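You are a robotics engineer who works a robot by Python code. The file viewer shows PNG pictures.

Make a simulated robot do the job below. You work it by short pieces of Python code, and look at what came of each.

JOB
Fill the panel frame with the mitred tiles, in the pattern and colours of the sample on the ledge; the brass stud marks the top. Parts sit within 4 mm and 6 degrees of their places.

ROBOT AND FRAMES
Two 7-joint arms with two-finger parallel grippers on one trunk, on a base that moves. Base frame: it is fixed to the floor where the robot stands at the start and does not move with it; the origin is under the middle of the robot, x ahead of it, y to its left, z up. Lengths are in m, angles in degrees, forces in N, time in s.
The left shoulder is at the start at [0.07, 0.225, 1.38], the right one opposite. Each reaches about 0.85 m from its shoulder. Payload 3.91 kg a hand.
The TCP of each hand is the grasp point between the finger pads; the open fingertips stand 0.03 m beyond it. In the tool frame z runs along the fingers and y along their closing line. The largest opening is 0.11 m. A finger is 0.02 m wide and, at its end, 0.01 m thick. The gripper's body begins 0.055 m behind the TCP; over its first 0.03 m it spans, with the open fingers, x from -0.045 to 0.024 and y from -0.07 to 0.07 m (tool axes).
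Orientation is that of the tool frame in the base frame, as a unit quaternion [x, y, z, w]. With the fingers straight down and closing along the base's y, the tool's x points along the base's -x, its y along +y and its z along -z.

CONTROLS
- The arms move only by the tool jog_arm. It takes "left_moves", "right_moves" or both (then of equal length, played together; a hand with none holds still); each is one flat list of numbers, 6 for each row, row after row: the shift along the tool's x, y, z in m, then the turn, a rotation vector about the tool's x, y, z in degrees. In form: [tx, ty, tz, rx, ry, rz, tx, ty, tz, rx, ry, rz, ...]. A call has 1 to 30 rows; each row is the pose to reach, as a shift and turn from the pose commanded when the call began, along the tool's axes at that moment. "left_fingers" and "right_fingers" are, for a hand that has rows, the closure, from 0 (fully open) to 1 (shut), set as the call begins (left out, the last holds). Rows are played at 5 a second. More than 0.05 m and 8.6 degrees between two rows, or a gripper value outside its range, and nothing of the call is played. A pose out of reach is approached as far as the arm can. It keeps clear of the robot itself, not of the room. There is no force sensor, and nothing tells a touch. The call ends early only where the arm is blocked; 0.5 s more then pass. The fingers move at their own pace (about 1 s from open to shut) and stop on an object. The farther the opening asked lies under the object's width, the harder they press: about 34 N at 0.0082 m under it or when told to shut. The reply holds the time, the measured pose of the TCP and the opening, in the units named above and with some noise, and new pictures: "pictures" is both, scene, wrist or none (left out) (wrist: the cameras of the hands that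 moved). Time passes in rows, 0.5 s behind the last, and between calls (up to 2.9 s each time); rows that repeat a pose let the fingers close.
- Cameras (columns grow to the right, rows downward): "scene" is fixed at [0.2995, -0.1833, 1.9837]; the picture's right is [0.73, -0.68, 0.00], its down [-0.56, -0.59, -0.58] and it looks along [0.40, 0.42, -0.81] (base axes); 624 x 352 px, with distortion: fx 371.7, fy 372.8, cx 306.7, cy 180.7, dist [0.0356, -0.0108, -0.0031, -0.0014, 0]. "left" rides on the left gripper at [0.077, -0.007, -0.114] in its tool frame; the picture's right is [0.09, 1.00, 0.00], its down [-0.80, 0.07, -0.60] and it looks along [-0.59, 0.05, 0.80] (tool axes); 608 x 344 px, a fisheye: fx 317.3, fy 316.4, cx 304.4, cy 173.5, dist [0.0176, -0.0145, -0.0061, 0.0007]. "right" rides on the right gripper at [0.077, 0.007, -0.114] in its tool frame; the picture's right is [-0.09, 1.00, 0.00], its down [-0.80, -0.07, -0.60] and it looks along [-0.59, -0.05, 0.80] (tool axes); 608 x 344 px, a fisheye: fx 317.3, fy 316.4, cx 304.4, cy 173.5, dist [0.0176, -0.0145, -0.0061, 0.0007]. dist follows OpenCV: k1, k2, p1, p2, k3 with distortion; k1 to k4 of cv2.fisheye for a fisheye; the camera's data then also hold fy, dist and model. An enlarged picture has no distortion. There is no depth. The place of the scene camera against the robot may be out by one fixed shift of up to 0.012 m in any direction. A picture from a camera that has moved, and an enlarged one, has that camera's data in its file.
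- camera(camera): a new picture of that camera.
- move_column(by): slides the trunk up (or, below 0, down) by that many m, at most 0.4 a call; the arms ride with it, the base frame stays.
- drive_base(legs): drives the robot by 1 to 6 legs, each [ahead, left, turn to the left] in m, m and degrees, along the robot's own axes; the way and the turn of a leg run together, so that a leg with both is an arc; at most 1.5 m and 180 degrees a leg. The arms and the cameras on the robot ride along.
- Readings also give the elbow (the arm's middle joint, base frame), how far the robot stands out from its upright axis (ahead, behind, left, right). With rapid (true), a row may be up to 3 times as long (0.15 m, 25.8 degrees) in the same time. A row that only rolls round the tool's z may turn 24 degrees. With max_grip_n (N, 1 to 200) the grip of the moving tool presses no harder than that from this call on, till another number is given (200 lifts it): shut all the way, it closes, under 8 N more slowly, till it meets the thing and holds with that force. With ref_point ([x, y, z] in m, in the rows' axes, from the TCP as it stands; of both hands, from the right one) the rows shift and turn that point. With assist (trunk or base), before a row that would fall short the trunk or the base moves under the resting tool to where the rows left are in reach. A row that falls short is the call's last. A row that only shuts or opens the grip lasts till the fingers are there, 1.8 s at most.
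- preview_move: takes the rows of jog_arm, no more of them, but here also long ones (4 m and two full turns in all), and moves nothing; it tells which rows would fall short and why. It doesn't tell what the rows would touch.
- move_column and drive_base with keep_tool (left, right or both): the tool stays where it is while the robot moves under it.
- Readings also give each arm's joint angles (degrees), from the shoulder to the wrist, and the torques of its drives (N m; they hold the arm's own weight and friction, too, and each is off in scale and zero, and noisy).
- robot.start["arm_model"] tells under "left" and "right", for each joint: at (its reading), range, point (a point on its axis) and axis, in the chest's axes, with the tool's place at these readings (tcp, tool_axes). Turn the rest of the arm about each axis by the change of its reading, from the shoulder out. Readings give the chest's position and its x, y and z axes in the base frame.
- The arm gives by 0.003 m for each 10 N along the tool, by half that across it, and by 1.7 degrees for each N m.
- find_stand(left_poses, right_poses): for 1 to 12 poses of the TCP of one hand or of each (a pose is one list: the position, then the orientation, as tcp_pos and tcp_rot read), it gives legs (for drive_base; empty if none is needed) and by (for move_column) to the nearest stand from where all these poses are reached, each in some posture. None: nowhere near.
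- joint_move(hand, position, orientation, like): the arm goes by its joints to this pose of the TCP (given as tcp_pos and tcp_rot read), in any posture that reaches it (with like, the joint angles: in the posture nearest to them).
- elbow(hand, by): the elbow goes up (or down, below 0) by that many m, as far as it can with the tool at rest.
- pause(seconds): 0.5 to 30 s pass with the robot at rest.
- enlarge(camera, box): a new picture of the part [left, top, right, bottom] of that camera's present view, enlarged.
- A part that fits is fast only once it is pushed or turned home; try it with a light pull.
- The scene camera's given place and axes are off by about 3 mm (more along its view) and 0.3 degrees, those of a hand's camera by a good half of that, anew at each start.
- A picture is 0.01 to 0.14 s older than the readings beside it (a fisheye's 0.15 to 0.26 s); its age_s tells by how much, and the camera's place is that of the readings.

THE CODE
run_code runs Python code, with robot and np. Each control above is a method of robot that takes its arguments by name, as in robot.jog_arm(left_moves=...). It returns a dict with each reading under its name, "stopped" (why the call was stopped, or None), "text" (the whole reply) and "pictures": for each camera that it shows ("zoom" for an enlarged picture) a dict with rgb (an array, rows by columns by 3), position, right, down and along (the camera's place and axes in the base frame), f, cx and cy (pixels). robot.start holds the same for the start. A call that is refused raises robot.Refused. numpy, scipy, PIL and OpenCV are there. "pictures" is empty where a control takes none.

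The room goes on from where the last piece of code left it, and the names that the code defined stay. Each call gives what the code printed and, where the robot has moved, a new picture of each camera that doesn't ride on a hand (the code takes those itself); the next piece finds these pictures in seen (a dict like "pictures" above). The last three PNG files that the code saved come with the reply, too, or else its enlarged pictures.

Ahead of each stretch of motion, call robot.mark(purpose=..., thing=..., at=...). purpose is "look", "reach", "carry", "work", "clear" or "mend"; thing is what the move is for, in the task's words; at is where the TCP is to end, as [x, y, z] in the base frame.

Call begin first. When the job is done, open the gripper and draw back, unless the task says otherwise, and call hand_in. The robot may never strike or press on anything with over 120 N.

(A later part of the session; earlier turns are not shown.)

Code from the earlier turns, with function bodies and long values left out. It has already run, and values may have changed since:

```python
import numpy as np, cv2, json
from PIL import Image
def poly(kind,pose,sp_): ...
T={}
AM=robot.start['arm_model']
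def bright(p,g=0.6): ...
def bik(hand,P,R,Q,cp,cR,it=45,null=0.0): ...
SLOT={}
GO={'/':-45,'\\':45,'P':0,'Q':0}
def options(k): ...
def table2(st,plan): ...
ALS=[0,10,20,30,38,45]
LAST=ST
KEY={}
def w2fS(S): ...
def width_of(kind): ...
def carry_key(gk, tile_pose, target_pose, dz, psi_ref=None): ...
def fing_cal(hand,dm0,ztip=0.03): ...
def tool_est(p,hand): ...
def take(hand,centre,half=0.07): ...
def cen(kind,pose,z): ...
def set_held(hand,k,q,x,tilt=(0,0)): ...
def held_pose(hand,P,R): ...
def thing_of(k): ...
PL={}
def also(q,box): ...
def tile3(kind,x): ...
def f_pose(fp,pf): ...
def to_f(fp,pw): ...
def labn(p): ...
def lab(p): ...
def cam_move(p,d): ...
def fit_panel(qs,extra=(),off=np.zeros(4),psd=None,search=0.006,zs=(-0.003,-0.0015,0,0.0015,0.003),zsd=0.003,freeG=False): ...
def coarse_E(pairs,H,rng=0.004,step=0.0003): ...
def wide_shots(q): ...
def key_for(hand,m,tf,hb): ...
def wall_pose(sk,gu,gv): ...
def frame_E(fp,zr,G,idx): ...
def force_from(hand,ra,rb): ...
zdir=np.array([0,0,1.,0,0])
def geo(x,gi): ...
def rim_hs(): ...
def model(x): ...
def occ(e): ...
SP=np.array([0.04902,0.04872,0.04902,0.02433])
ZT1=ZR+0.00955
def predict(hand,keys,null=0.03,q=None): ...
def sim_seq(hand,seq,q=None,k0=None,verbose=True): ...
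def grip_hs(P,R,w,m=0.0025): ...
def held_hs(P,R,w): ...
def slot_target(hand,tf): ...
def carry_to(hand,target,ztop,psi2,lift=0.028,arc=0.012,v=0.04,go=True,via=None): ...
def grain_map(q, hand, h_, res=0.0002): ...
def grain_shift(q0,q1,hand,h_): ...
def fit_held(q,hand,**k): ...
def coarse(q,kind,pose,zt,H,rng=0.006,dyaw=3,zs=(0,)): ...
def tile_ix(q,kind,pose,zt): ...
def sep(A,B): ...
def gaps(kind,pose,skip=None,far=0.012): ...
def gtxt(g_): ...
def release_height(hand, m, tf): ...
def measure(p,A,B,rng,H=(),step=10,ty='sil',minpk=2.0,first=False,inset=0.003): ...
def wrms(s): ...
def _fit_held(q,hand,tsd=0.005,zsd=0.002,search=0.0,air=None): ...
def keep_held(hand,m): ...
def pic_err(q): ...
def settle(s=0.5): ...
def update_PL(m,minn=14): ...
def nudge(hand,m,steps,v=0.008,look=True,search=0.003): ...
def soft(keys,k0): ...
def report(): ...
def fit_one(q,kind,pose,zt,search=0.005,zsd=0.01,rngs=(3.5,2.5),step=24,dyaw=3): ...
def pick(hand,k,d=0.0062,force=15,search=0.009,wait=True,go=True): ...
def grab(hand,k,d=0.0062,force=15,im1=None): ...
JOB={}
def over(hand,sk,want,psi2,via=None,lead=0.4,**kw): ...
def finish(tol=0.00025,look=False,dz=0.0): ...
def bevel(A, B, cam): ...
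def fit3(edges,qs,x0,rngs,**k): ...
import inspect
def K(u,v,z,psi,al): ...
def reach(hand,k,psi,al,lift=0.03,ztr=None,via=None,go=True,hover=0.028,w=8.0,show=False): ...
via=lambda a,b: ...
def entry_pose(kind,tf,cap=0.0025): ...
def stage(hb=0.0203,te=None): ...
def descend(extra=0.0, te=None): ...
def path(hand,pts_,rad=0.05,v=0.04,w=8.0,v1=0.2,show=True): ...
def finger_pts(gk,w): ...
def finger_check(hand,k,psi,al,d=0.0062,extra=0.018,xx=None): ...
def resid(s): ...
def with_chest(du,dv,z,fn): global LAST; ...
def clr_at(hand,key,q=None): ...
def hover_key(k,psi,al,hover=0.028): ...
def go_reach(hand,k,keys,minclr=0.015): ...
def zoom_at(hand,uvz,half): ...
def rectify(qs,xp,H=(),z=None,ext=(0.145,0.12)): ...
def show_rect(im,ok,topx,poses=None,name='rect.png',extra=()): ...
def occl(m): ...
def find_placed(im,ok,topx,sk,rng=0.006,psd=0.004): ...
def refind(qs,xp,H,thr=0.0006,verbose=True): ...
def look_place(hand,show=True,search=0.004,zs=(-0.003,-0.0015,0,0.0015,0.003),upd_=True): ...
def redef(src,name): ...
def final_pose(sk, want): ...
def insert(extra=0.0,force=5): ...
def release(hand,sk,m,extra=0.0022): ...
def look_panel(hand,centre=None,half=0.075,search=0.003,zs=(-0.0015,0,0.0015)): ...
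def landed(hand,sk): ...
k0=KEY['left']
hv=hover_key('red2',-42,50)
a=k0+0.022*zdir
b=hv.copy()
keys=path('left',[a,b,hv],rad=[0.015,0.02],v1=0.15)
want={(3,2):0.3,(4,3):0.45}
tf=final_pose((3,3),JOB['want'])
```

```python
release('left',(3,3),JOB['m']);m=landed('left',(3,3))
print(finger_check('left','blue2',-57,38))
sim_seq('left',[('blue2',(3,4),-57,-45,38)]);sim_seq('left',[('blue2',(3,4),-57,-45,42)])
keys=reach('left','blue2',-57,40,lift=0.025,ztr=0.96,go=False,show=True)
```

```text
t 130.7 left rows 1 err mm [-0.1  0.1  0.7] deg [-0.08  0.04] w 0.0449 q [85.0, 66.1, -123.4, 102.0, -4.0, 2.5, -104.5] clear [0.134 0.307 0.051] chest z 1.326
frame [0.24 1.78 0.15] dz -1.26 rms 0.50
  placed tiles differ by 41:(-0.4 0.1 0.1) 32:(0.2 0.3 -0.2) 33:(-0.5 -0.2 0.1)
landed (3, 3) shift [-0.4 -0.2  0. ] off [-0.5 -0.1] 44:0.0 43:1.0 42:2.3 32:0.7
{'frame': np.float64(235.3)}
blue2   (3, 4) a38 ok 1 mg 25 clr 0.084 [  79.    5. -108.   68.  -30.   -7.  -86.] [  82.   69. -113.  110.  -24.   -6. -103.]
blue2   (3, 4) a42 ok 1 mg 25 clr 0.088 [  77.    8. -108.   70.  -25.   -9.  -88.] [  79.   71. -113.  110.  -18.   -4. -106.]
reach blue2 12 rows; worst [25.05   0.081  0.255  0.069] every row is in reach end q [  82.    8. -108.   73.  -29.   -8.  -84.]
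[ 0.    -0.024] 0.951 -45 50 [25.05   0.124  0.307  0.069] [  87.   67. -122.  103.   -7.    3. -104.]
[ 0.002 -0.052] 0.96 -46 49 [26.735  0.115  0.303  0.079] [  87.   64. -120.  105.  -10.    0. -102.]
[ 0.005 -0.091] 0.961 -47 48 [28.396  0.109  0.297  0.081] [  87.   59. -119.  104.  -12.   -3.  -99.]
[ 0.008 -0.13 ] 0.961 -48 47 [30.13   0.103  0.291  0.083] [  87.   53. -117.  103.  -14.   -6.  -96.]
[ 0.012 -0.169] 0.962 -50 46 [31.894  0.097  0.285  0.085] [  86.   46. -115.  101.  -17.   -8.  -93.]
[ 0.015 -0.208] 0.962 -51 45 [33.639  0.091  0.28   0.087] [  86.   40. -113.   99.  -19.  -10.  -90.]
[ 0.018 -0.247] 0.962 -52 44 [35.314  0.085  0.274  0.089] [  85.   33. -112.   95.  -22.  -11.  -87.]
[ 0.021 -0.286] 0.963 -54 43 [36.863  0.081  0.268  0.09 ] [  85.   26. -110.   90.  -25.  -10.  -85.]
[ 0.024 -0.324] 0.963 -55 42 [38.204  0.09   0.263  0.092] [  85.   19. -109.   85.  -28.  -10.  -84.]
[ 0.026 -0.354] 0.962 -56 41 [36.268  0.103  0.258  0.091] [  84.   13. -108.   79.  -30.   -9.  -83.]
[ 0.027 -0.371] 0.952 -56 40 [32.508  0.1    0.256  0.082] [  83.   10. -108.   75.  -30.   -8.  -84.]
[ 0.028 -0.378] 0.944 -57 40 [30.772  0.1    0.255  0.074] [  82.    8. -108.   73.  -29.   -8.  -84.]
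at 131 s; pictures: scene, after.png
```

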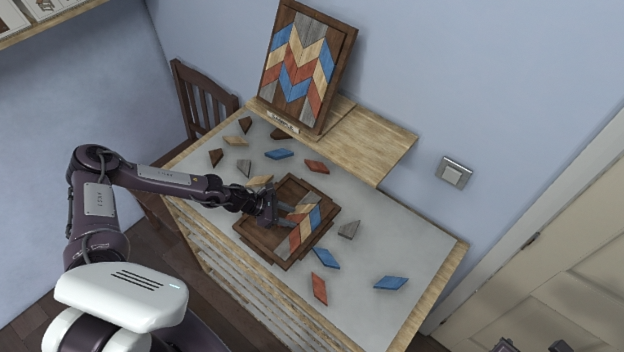

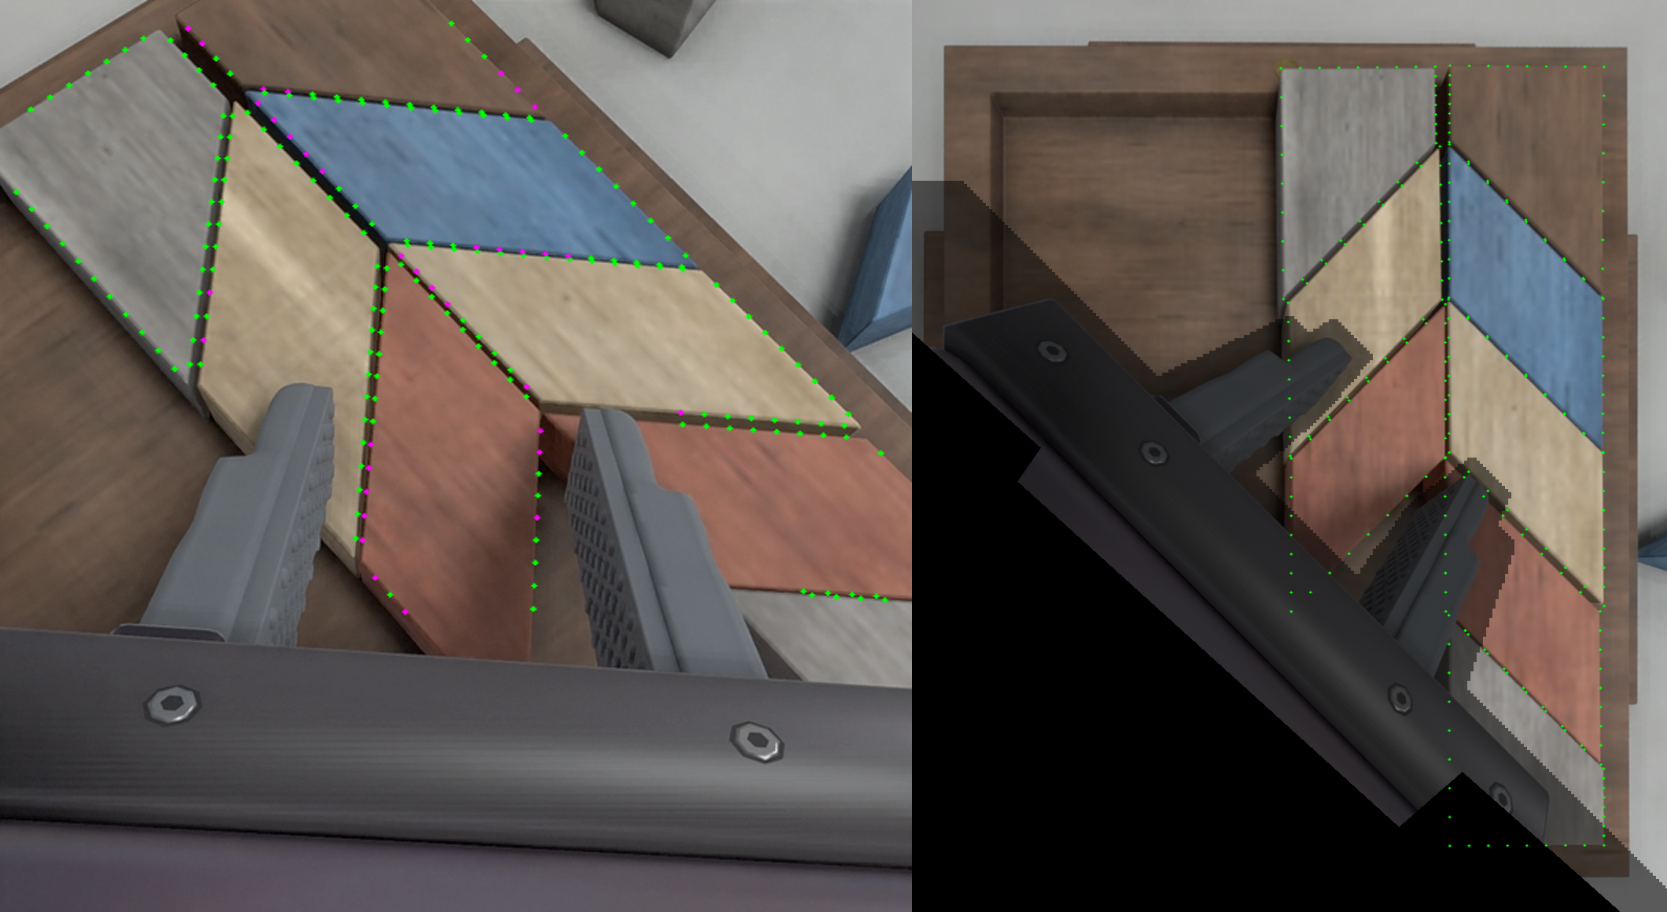

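```python
reach('left','blue2',-57,40,lift=0.025,ztr=0.96);pick('left','blue2',go=False)
```

```text
reach blue2 12 rows; worst [25.05   0.081  0.255  0.069] every row is in reach end q [  82.    8. -108.   73.  -29.   -8.  -84.]
t 133.7 left rows 12 err mm [-0.6 -0.7  0. ] deg [-0. -0.] w 0.0522 q [83.9, 7.6, -111.3, 74.2, -27.5, -7.3, -81.3] clear [0.104 0.256 0.074] chest z 1.3283
tile off [ 1.1   0.68  0.07 -2.55] rms 0.11 n 42
at 134 s; pictures: scene, pick.png
```

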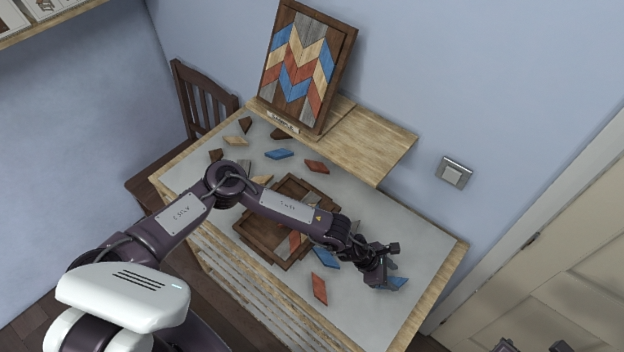

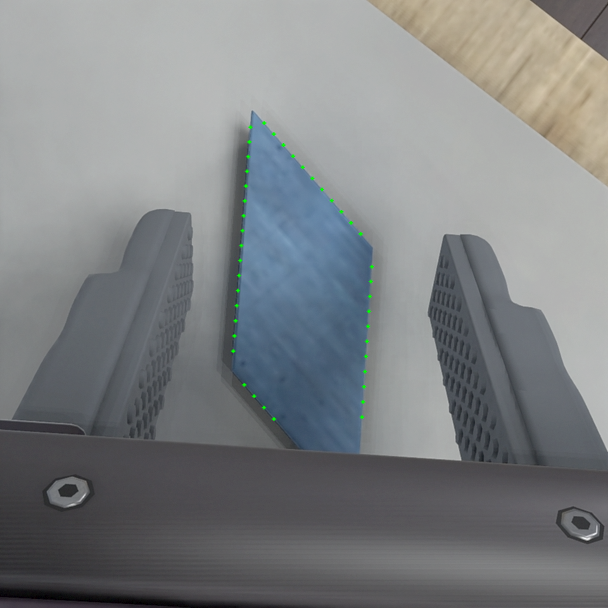

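```python
grab('left','blue2',d=0.0058)
want={'du':0.2,'dv':0.2}
m=over('left',(3,4),want,-45,arc=0.01,lead=0.1)
```

```text
t 135.3 left rows 4 err mm [ 0.2  0.  -0.3] deg [-0.11 -0.  ] w 0.0522 q [80.5, 6.1, -112.9, 70.3, -24.5, -6.9, -83.5] clear [0.109 0.253 0.044] chest z 1.3283
t 137.0 left rows 1 err mm [-0.   0.5  0.1] deg [-0.16 -0.05] w 0.034 q [80.6, 6.2, -112.9, 70.4, -24.5, -6.8, -83.5] clear [0.108 0.253 0.044] chest z 1.3283
gripped: shift [0.11 0.13 0.08 0.4 ] depth 6.2 rms 0.42
final [0.0201 0.2201] 45:1.7 44:0.1 43:2.5 33:0.1 | entry [-5.687   2.3268] 45:3.7 44:2.5 33:2.5
carry 13 rows; worst [28.88   0.091  0.255  0.063] every row is in reach end q [  88.   73. -118.  113.  -22.   -4. -104.]
t 140.1 left rows 13 err mm [-0.3  1.1 -0.1] deg [-0.01  0.01] w 0.034 q [92.0, 72.7, -122.9, 114.0, -21.0, -4.6, -102.7] clear [0.153 0.353 0.079] chest z 1.328
held moved [-0.11 -0.03 -0.02 -0.08 -0.13 -0.09] tilt [ 0.02 -0.05] depth 6.1 rms 0.43
frame [1.56 1.16 0.33] dz -2.40 tilt [-0.06 -0.25] rms 0.41 n 471 | tile in frame [-57.24 -21.06  -0.32] bottom 25.8
  placed tiles differ by 45:(-0.5 0.0 0.0) 41:(0.3 -0.0 -0.1) 44:(-0.4 -0.0 -0.2) 42:(-0.4 -0.1 -0.0)
  gaps 45:4.9 44:3.6 33:2.9
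at 141 s; pictures: scene, pick.png, place.png
```

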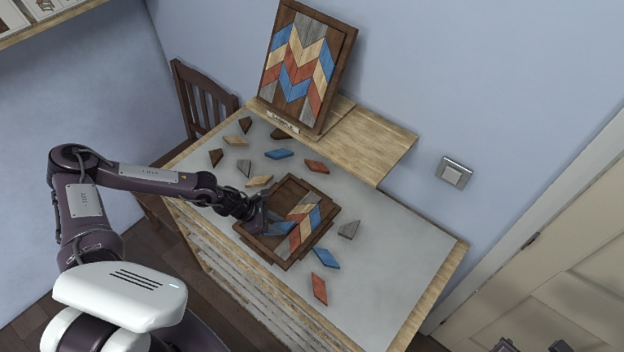

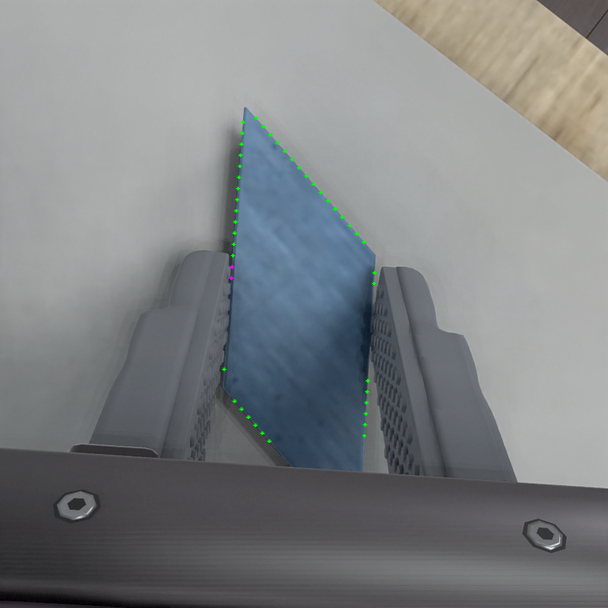

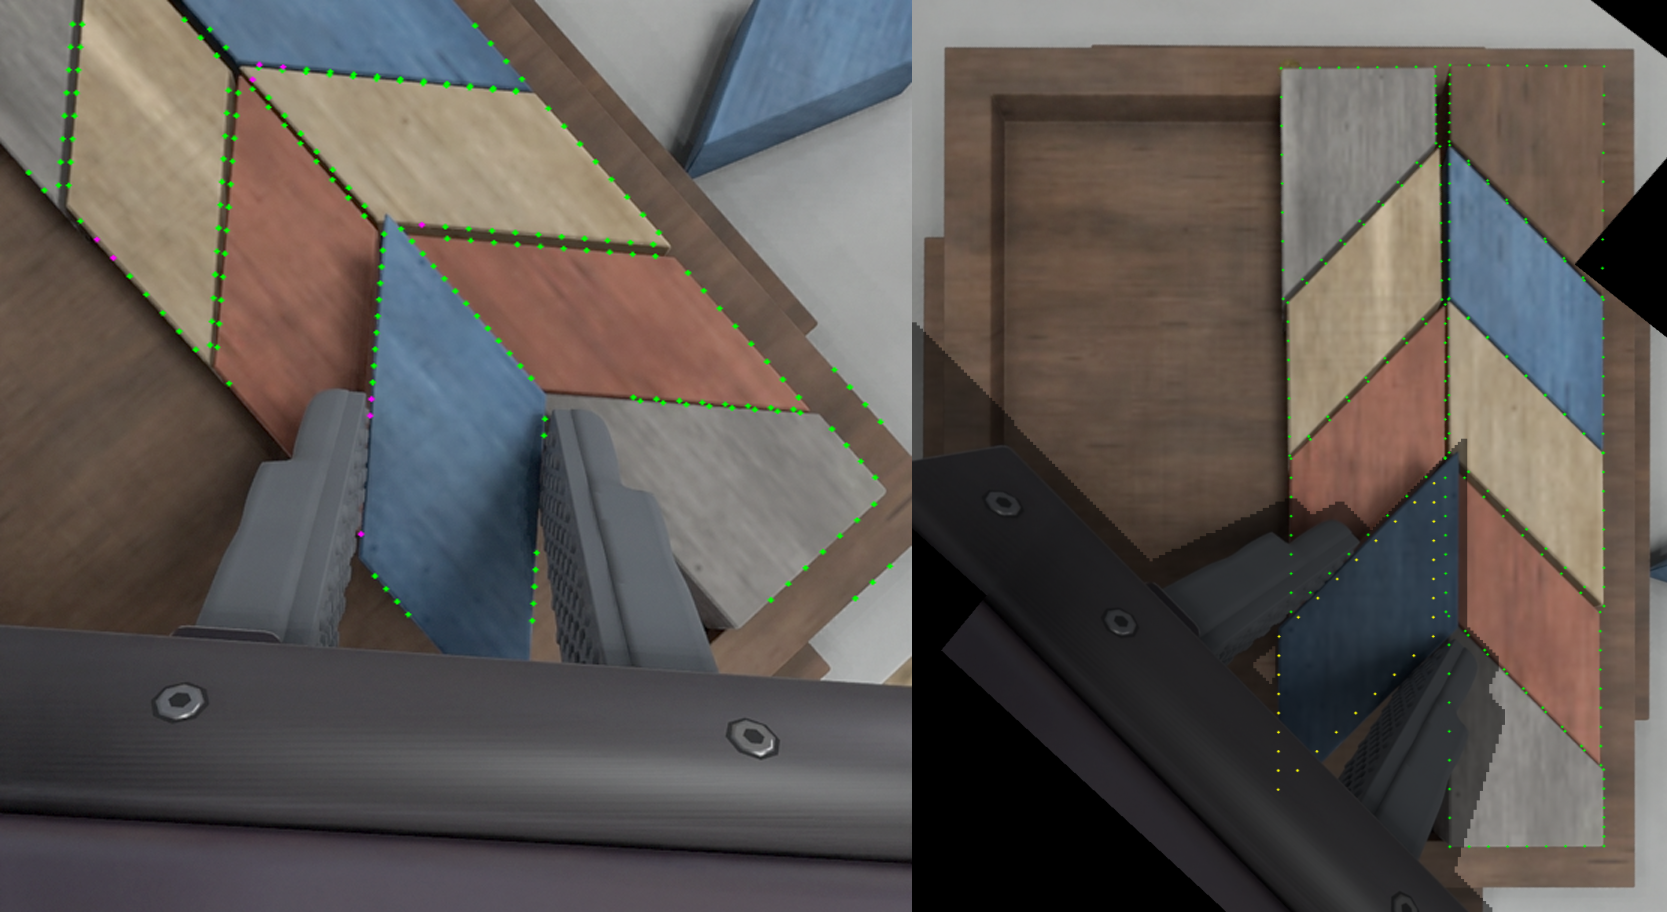

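```python
JOB['want']={(3,3):-0.3,'dv':0.2}
tf=final_pose((3,4),JOB['want']);print((tf-SLOT[(3,4)]['pose'])*1000,gtxt(gaps('/',tf)))
m=insert(extra=0.0)
```

```text
[0.5811 0.201  0.    ] 45:2.2 44:0.2 43:2.1 33:-0.3
t 141.9 left rows 5 err mm [-1.  -0.1 -0.6] deg [-0.18  0.09] w 0.0345 q [89.0, 69.1, -122.9, 110.6, -18.0, -4.7, -102.7] clear [0.155 0.346 0.06 ] chest z 1.328
held moved [-0.03 -0.    0.04 -0.06 -0.11 -0.1 ] tilt [-0.02 -0.12] depth 6.1 rms 0.39
frame [0.71 2.38 0.39] dz -2.22 tilt [-0.1  -0.32] rms 0.41 n 466 | tile in frame [-48.51 -25.92  -0.25] bottom 7.1
  placed tiles differ by 45:(-0.3 -0.0 -0.0) 44:(-0.4 -1.2 -0.6) 42:(-0.4 -0.1 0.1) 33:(0.6 0.2 -0.1)
  gaps 45:1.8 44:-0.4 43:0.7 33:0.4
  commanded [  8.13  -3.59 -18.43] missed by [ 0.61 -1.28 -0.24 -0.25] F [ 2.6 -1.8 -3.4]
at 142 s; pictures: scene, place.png
```

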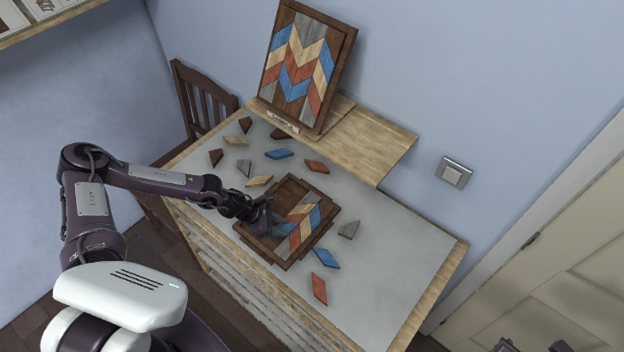

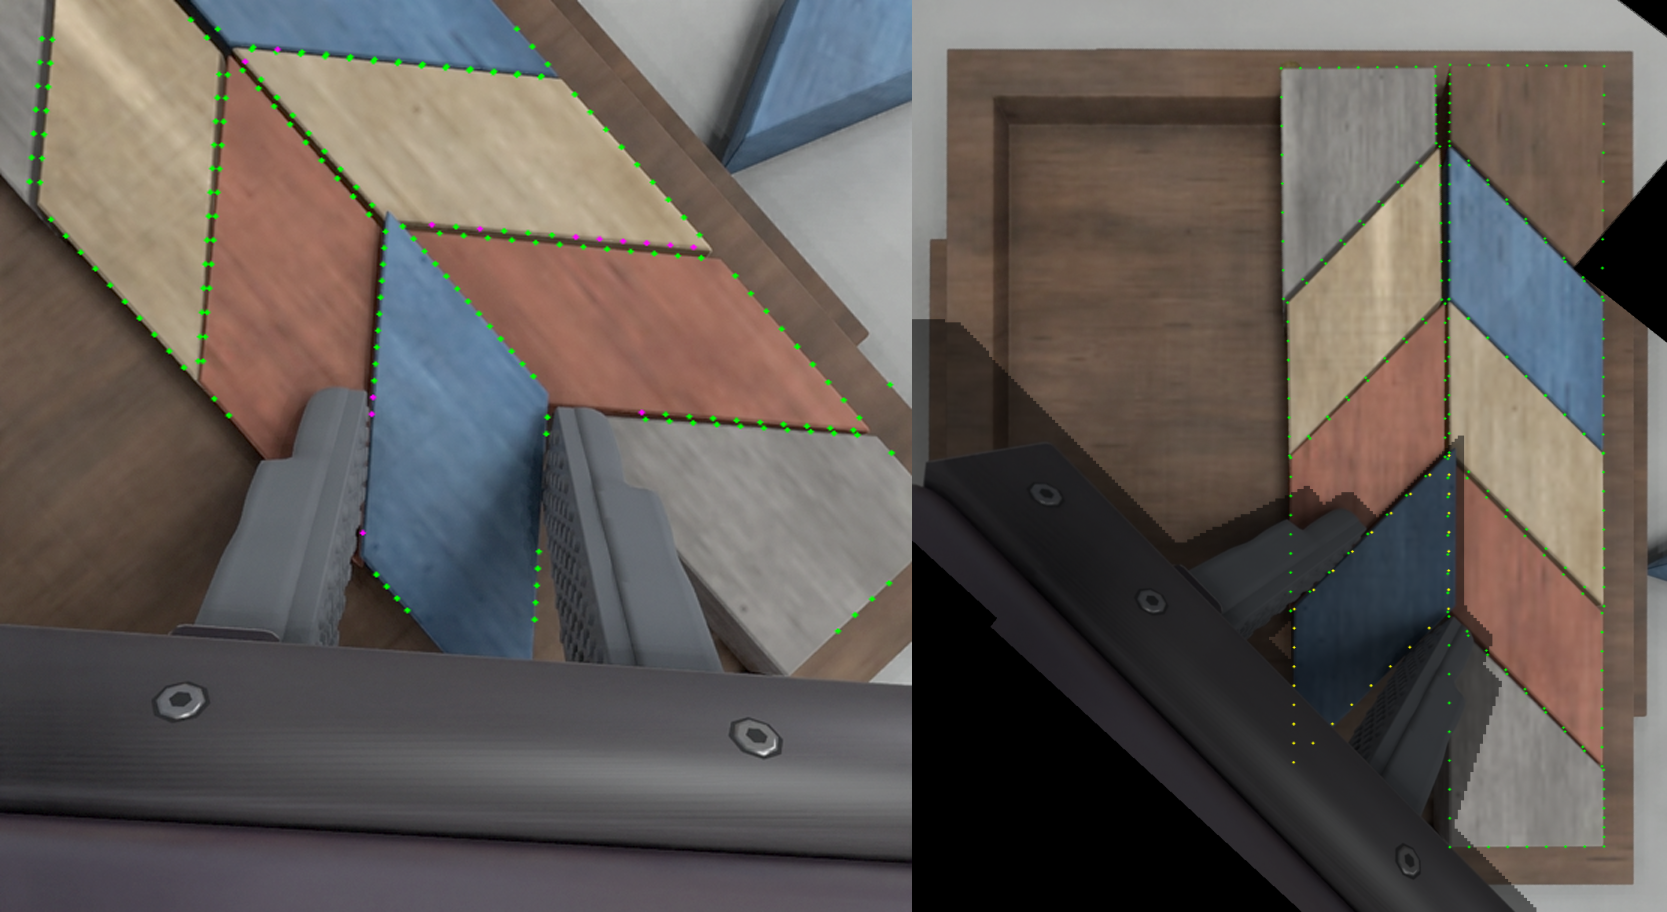

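```python
release('left',(3,4),JOB['m']);m=landed('left',(3,4));report()
```

```text
t 143.1 left rows 1 err mm [-0.8  0.  -0.2] deg [ 0.18 -0.05] w 0.0383 q [89.0, 69.1, -122.8, 110.8, -18.1, -5.1, -102.2] clear [0.154 0.346 0.061] chest z 1.328
frame [0.39 2.08 0.28] dz -2.44 rms 0.55
  placed tiles differ by 44:(-0.3 -0.6 -0.2) 42:(-0.4 -0.1 -0.0) 33:(0.5 0.2 -0.2) 34:(1.7 -1.2 1.1)
landed (3, 4) shift [ 1.3 -1.   0.9] off [ 2.5 -2. ] 45:2.3 44:-0.9 43:-0.2 33:-0.2
(3, 1) greyD off -0.1 3.0 mm 0.7 deg | far:0.6 32:1.6
(3, 2) cream1 off -0.4 1.1 mm 0.7 deg | 41:3.5 43:2.2 42:2.5 31:1.6 33:0.4
(3, 3) red2 off -0.0 0.2 mm -0.1 deg | 44:1.6 43:1.2 42:1.8 32:0.4 34:-0.2
(3, 4) blue2 off 2.5 -2.0 mm 0.7 deg | 45:2.3 44:-0.9 43:-0.2 33:-0.2
(4, 1) brownH off 0.7 -0.8 mm -0.5 deg | far:-0.1 right:-0.5 42:0.6 32:3.5
(4, 2) blue1 off -0.0 -0.7 mm -0.1 deg | right:-0.2 41:0.6 43:-0.3 32:2.5 33:1.8
(4, 3) cream2 off 1.1 -0.6 mm 0.2 deg | right:-0.3 44:1.5 42:-0.3 32:2.2 33:1.2 34:-0.2
(4, 4) red4 off -0.1 -0.5 mm -0.1 deg | right:0.0 45:0.5 43:1.5 33:1.6 34:-0.9
(4, 5) greyF off -0.5 -0.8 mm 0.2 deg | near:0.2 right:-0.3 44:0.5 34:2.3
at 143 s; pictures: scene, after.png
```

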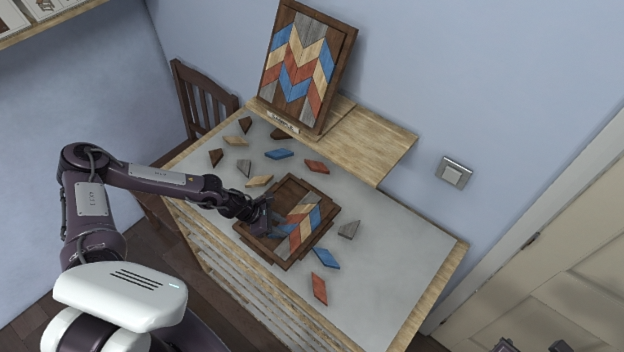

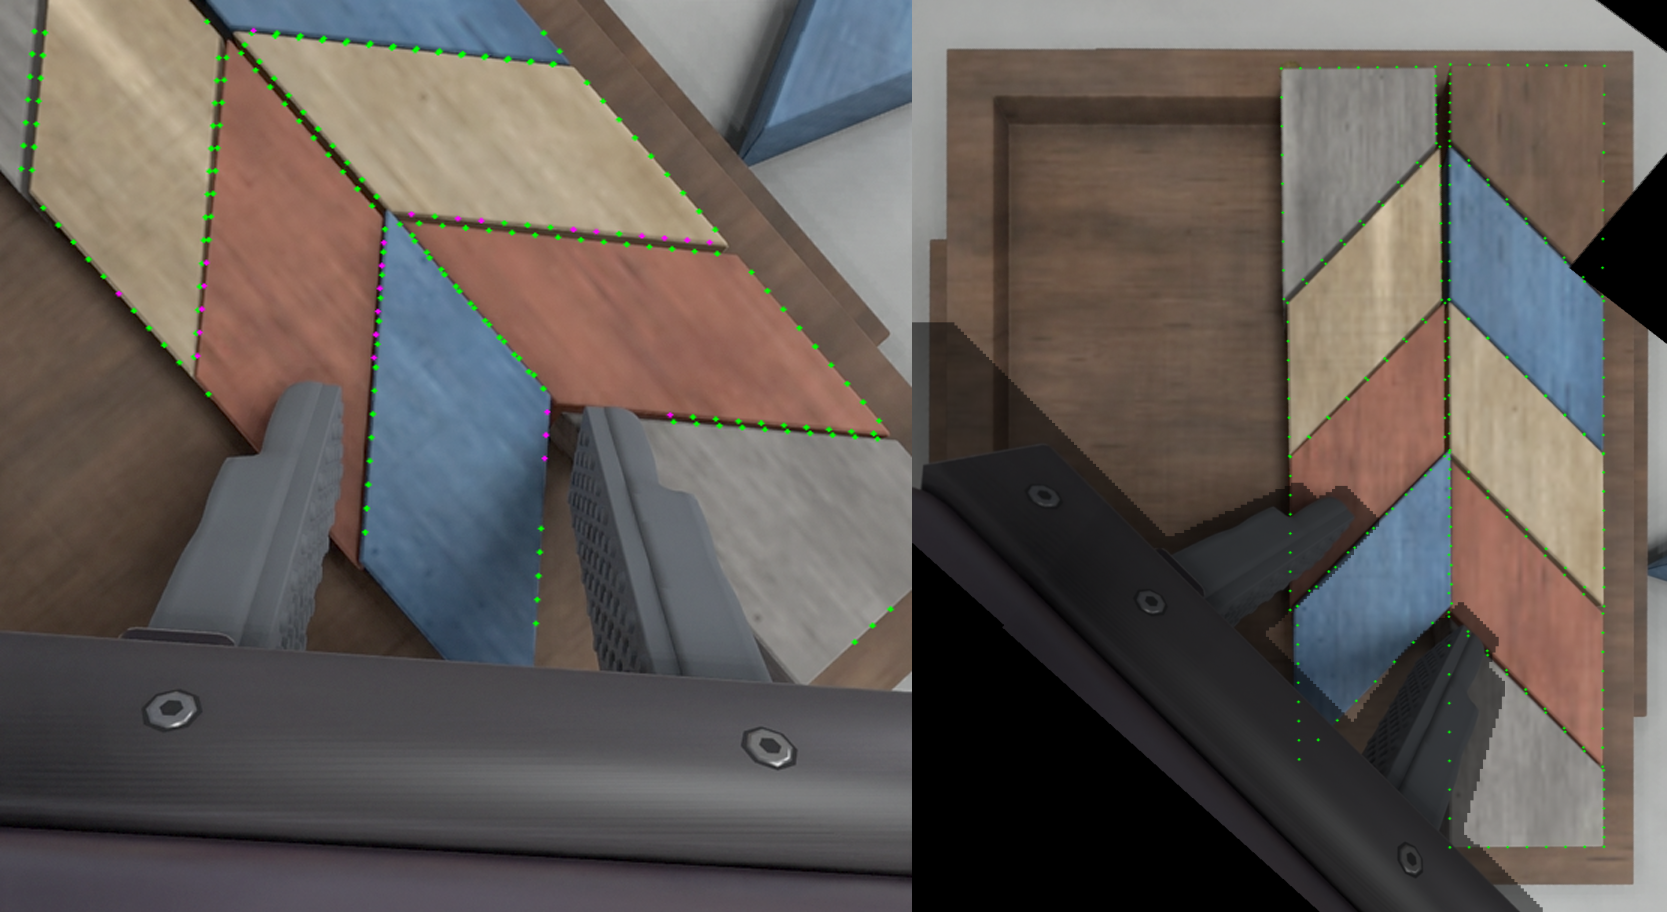

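```python
PL[(3,4)]['pose']=PL[(3,4)]['rel0'].copy();PL[(3,4)]['sd']=0.0008;PL[(3,4)]['fresh']=True
m=landed('left',(3,4))
qa=zoom_at('left',(-0.02,-0.04,ZT1),0.035);qb=zoom_at('left',(-0.06,-0.02,ZT1),0.045)
Image.fromarray(np.hstack([bright(q,0.7)['rgb'] for q in (qa,qb)])).save('z.png')
```

```text
frame [0.39 2.09 0.28] dz -2.45 rms 0.52
  placed tiles differ by 44:(-0.1 -0.3 -0.1) 34:(1.7 -1.2 1.1)
landed (3, 4) shift [ 1.3 -1.   0.9] off [ 2.5 -2.1] 45:2.4 44:-0.7 43:-0.2 33:-0.1
at 143 s; pictures: after.png, z.png
```

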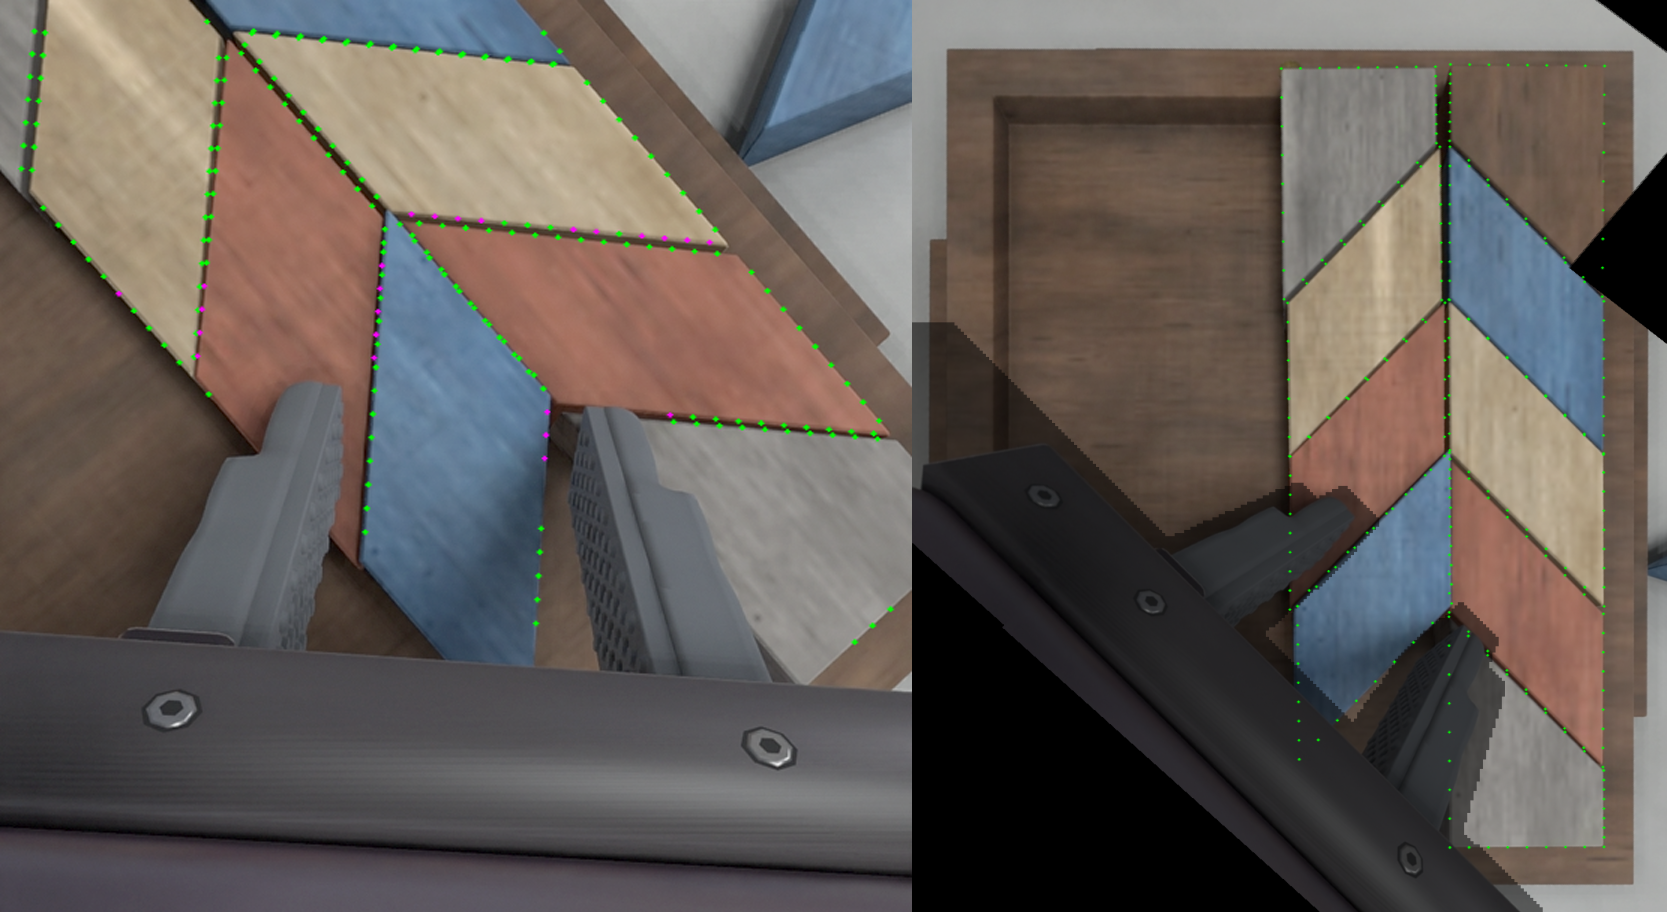

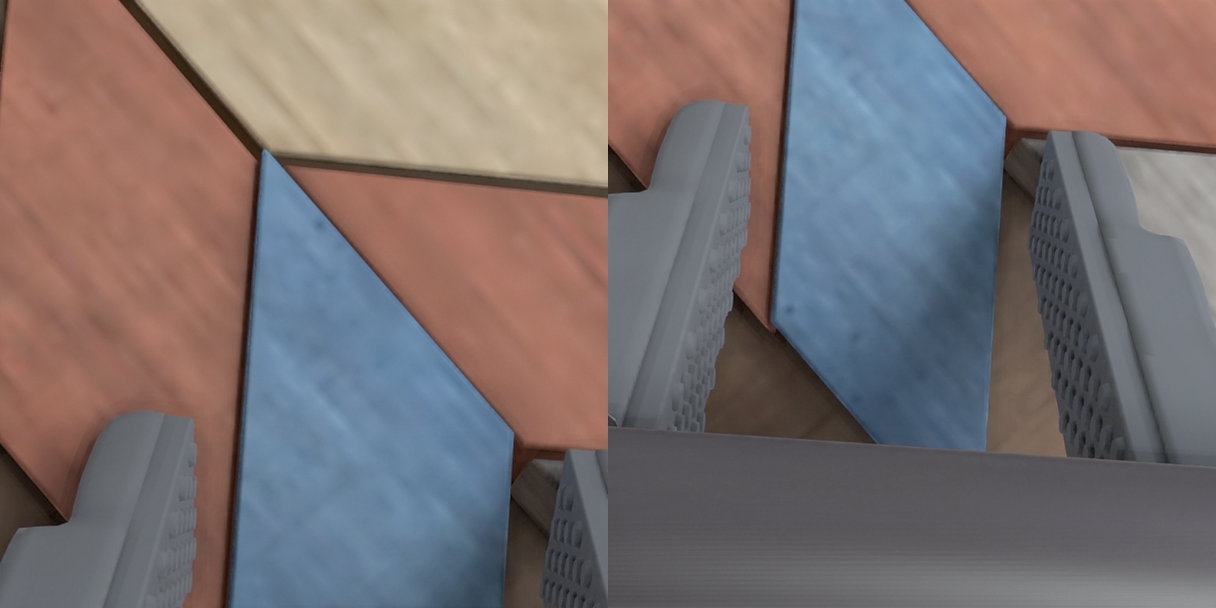

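```python
settle()
PL[(3,4)]['pose']=PL[(3,4)]['rel0'].copy();PL[(3,4)]['sd']=0.0008;PL[(3,4)]['fresh']=True
m=landed('left',(3,4))
qa=zoom_at('left',(-0.02,-0.04,ZT1),0.035);qb=zoom_at('left',(-0.06,-0.02,ZT1),0.045)
Image.fromarray(np.hstack([bright(q,0.7)['rgb'] for q in (qa,qb)])).save('z.png')
```

```text
frame [0.55 2.29 0.29] dz -2.35 rms 0.45
  placed tiles differ by 34:(0.3 -0.0 0.5)
landed (3, 4) shift [ 0.2 -0.   0.4] off [ 1.4 -1.1] 45:2.2 44:0.2 43:0.6 33:0.4
at 144 s; pictures: scene, after.png, z.png
```

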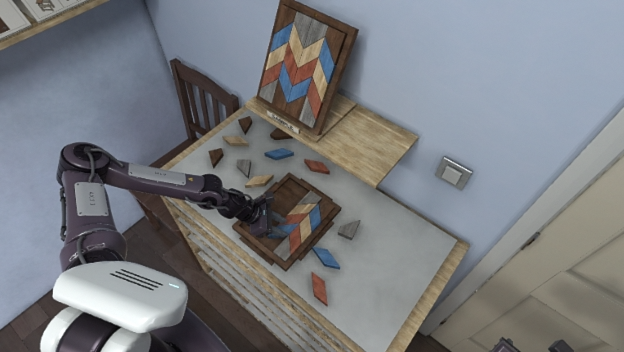

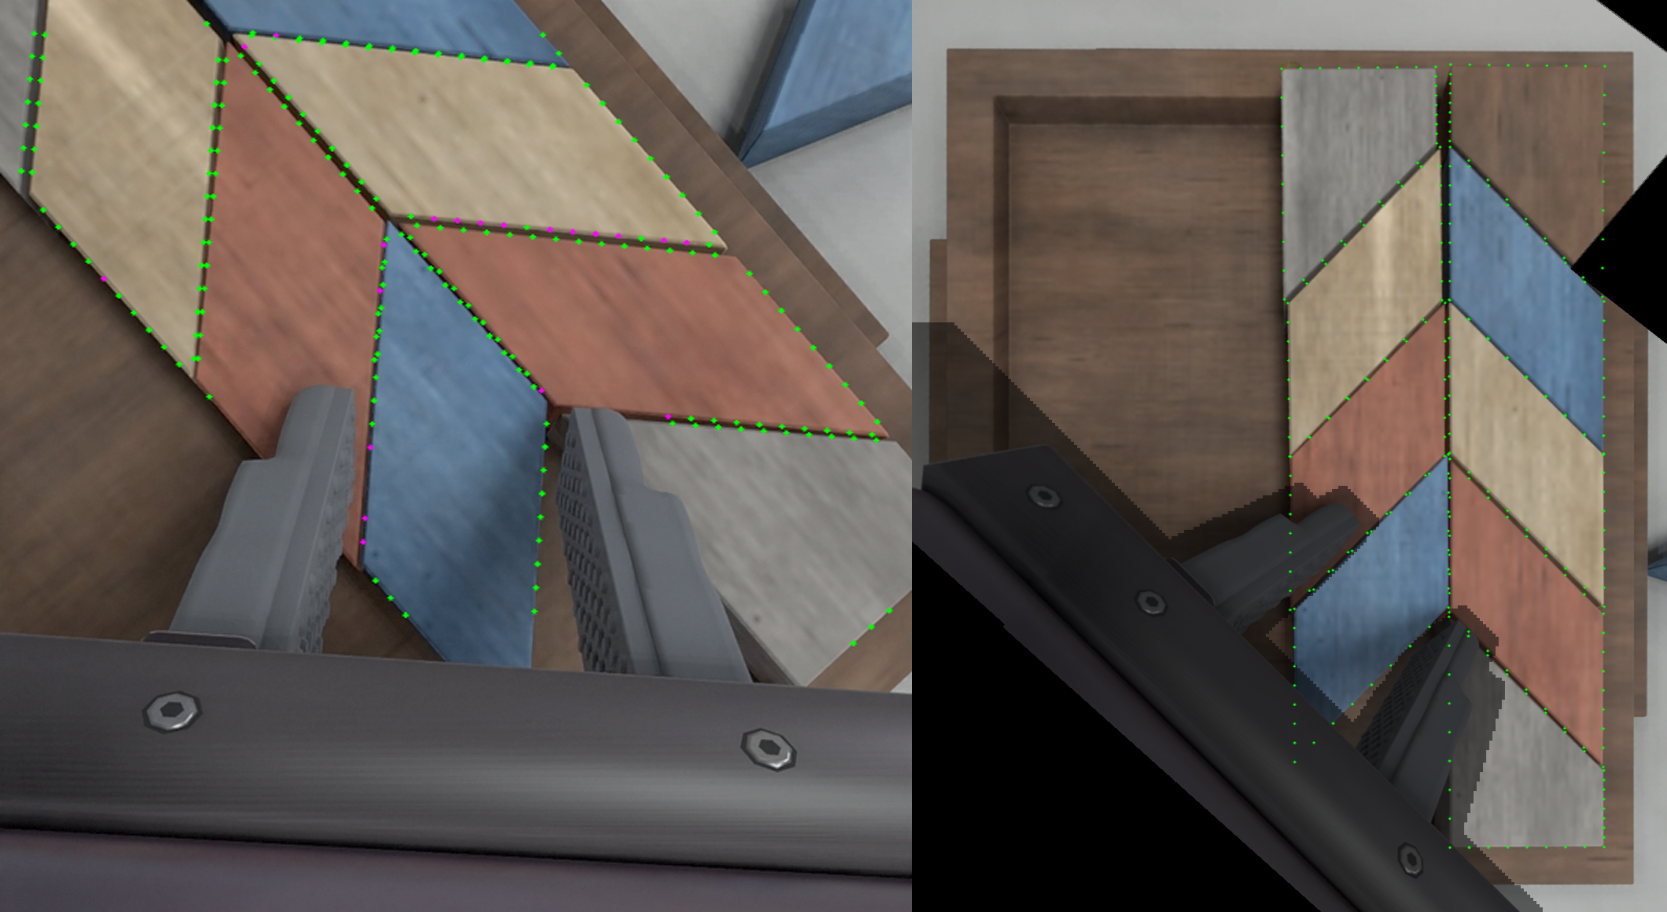

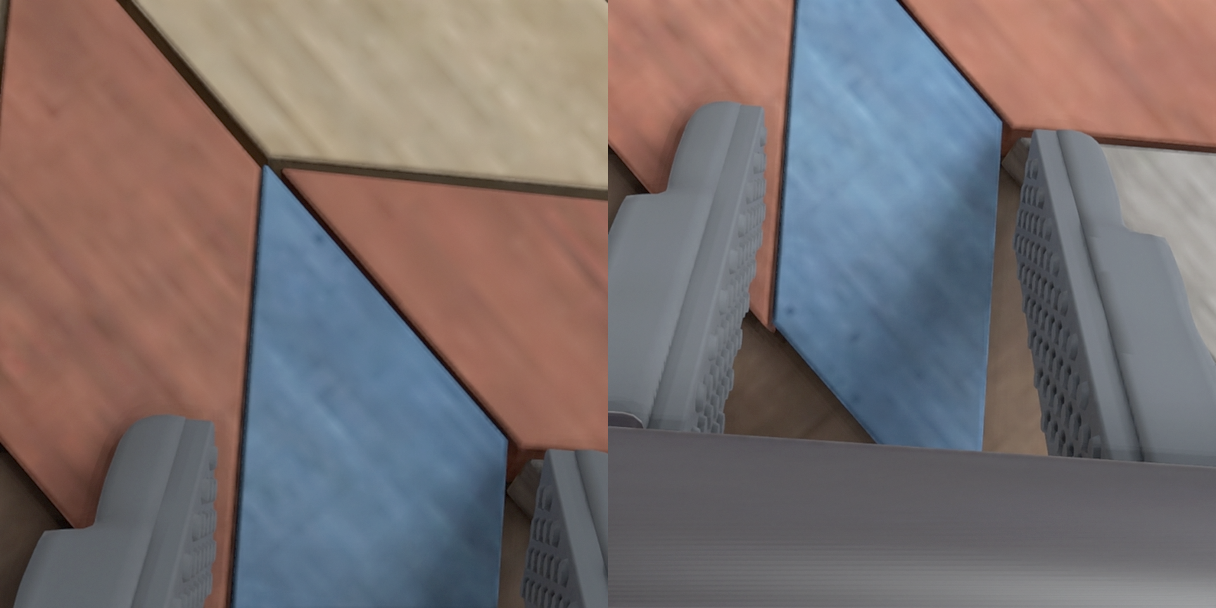

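```python
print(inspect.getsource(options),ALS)
rem=[k for k,t in T.items() if not t.get('placed')];print(rem)
planL=[(k,h,sk) for k,sk in [('brownG',(3,5)),('brownA',(3,5)),('greyC',(2,1)),('cream3',(2,2)),('red1',(2,3)),('blue4',(2,4)),('brownB',(2,5))] for h in ('left','right')]
import time;t0=time.time()
for st in [(-0.553,0.28,1.2,0),(-0.52,0.28,1.2,15),(-0.553,0.15,1.2,0)]:
    table2(st,planL)
print(time.time()-t0)
```

```text
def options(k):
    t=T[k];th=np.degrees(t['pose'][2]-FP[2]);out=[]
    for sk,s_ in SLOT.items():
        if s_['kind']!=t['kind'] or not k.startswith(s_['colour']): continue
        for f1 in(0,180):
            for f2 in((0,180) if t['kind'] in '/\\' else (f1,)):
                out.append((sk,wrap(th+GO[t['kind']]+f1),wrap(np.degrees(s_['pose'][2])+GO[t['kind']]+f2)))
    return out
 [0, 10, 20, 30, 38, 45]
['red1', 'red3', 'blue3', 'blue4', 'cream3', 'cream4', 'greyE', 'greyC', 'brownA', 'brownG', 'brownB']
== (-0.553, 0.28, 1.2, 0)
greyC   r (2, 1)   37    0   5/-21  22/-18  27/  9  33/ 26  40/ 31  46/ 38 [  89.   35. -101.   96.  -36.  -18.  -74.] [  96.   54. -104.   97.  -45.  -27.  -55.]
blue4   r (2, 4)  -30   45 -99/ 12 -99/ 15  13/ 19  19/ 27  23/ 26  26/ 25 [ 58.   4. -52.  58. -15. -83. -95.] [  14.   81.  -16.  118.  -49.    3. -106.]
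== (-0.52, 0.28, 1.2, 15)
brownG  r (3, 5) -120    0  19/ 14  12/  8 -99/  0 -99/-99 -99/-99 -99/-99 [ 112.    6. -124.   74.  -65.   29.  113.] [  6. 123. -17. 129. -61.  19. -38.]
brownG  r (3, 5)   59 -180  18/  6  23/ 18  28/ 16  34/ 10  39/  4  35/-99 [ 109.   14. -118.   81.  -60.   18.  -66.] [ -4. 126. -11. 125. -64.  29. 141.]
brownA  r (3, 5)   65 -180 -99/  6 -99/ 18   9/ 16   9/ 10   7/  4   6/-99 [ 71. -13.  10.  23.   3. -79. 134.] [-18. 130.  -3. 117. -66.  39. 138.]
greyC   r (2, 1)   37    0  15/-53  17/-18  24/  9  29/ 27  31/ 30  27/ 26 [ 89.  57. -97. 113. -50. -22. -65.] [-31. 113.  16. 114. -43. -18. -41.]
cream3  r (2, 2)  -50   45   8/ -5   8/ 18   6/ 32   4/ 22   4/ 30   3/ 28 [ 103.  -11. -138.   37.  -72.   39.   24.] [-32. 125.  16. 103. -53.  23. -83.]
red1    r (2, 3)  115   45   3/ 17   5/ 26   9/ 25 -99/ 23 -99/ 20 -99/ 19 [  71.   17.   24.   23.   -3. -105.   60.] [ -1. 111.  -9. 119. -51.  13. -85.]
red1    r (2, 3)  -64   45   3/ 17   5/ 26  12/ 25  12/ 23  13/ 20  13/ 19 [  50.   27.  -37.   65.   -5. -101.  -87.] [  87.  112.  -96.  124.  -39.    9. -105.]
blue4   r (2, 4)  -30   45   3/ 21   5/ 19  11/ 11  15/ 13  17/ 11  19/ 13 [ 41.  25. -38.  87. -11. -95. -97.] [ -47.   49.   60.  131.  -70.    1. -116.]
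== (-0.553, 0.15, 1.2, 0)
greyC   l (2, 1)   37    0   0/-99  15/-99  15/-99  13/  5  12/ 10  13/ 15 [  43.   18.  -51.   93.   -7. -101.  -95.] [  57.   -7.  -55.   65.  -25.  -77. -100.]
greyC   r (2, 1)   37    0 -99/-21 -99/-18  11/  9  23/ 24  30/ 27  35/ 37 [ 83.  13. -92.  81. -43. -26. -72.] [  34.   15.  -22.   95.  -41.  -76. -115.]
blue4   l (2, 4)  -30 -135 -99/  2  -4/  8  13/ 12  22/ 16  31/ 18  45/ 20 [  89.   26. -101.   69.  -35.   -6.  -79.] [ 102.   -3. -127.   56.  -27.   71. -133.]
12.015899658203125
at 144 s; pictures: none, as the robot has not moved
```

```python
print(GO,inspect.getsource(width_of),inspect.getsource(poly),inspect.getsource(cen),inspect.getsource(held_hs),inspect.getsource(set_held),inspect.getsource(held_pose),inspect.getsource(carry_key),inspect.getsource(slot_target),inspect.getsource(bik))
for kd in 'PQ': print(kd,(poly(kd,np.zeros(3),SP)*1000).round(1).tolist())
print(AM['left']['range'],AM['right']['range']);print(LAST['text'][:1500])
```

```text
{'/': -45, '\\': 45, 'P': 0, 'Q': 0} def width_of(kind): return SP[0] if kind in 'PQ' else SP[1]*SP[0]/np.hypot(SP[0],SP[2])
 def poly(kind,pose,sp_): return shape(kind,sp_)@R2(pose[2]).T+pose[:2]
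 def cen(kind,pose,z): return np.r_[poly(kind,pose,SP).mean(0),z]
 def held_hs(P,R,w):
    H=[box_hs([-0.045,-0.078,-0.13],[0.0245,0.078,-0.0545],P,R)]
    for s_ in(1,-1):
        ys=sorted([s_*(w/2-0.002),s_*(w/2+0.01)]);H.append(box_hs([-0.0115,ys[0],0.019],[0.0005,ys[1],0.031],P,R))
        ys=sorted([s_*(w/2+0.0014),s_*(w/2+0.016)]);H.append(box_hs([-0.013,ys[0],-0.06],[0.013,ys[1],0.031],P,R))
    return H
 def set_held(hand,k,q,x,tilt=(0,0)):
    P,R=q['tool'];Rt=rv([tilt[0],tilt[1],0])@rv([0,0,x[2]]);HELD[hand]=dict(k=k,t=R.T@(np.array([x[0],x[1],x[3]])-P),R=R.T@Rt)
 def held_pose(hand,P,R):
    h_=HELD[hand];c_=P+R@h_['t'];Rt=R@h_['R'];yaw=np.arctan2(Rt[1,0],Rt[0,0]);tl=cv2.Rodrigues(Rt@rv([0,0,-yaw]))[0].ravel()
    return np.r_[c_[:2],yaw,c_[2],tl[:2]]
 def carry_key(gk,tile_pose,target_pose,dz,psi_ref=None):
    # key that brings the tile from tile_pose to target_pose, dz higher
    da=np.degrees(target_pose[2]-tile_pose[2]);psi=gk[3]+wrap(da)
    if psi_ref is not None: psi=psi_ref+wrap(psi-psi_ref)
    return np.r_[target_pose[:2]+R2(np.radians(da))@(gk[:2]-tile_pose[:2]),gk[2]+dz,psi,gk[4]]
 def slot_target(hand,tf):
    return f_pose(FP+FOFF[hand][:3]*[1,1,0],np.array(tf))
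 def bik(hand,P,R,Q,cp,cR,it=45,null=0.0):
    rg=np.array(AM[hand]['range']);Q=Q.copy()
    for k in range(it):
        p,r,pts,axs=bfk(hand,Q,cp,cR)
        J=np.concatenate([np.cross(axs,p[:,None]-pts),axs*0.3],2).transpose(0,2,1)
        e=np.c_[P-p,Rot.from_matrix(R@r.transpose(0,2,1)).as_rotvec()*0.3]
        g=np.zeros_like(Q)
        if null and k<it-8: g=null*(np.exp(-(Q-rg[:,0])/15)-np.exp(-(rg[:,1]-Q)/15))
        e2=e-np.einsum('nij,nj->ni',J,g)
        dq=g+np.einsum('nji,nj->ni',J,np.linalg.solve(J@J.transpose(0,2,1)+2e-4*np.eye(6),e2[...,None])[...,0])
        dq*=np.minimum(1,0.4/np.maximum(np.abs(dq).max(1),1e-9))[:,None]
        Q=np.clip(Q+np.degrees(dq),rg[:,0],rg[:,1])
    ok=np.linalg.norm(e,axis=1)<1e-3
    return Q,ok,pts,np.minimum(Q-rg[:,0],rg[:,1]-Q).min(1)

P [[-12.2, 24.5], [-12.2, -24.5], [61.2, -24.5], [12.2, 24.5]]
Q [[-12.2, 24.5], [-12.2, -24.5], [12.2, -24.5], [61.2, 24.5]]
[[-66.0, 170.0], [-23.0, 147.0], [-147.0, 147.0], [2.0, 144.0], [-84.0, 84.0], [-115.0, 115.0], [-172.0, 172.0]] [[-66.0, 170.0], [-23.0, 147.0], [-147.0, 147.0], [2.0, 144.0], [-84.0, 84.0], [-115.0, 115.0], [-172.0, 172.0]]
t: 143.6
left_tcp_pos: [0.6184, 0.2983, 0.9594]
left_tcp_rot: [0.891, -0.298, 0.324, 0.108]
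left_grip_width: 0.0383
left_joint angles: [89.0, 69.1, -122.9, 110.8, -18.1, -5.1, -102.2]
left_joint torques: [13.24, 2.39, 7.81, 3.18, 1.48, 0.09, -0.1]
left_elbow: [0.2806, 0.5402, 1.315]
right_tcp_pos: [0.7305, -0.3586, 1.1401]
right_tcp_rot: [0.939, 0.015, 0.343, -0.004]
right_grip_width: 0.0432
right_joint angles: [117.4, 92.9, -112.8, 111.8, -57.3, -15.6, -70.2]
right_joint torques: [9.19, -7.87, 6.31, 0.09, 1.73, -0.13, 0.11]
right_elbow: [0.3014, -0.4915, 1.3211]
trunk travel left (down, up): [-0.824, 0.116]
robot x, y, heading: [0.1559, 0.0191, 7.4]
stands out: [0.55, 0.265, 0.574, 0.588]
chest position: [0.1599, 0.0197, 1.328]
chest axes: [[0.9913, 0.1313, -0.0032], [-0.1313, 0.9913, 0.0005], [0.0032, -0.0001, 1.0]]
at 144 s; pictures: none, as the robot has not moved
```

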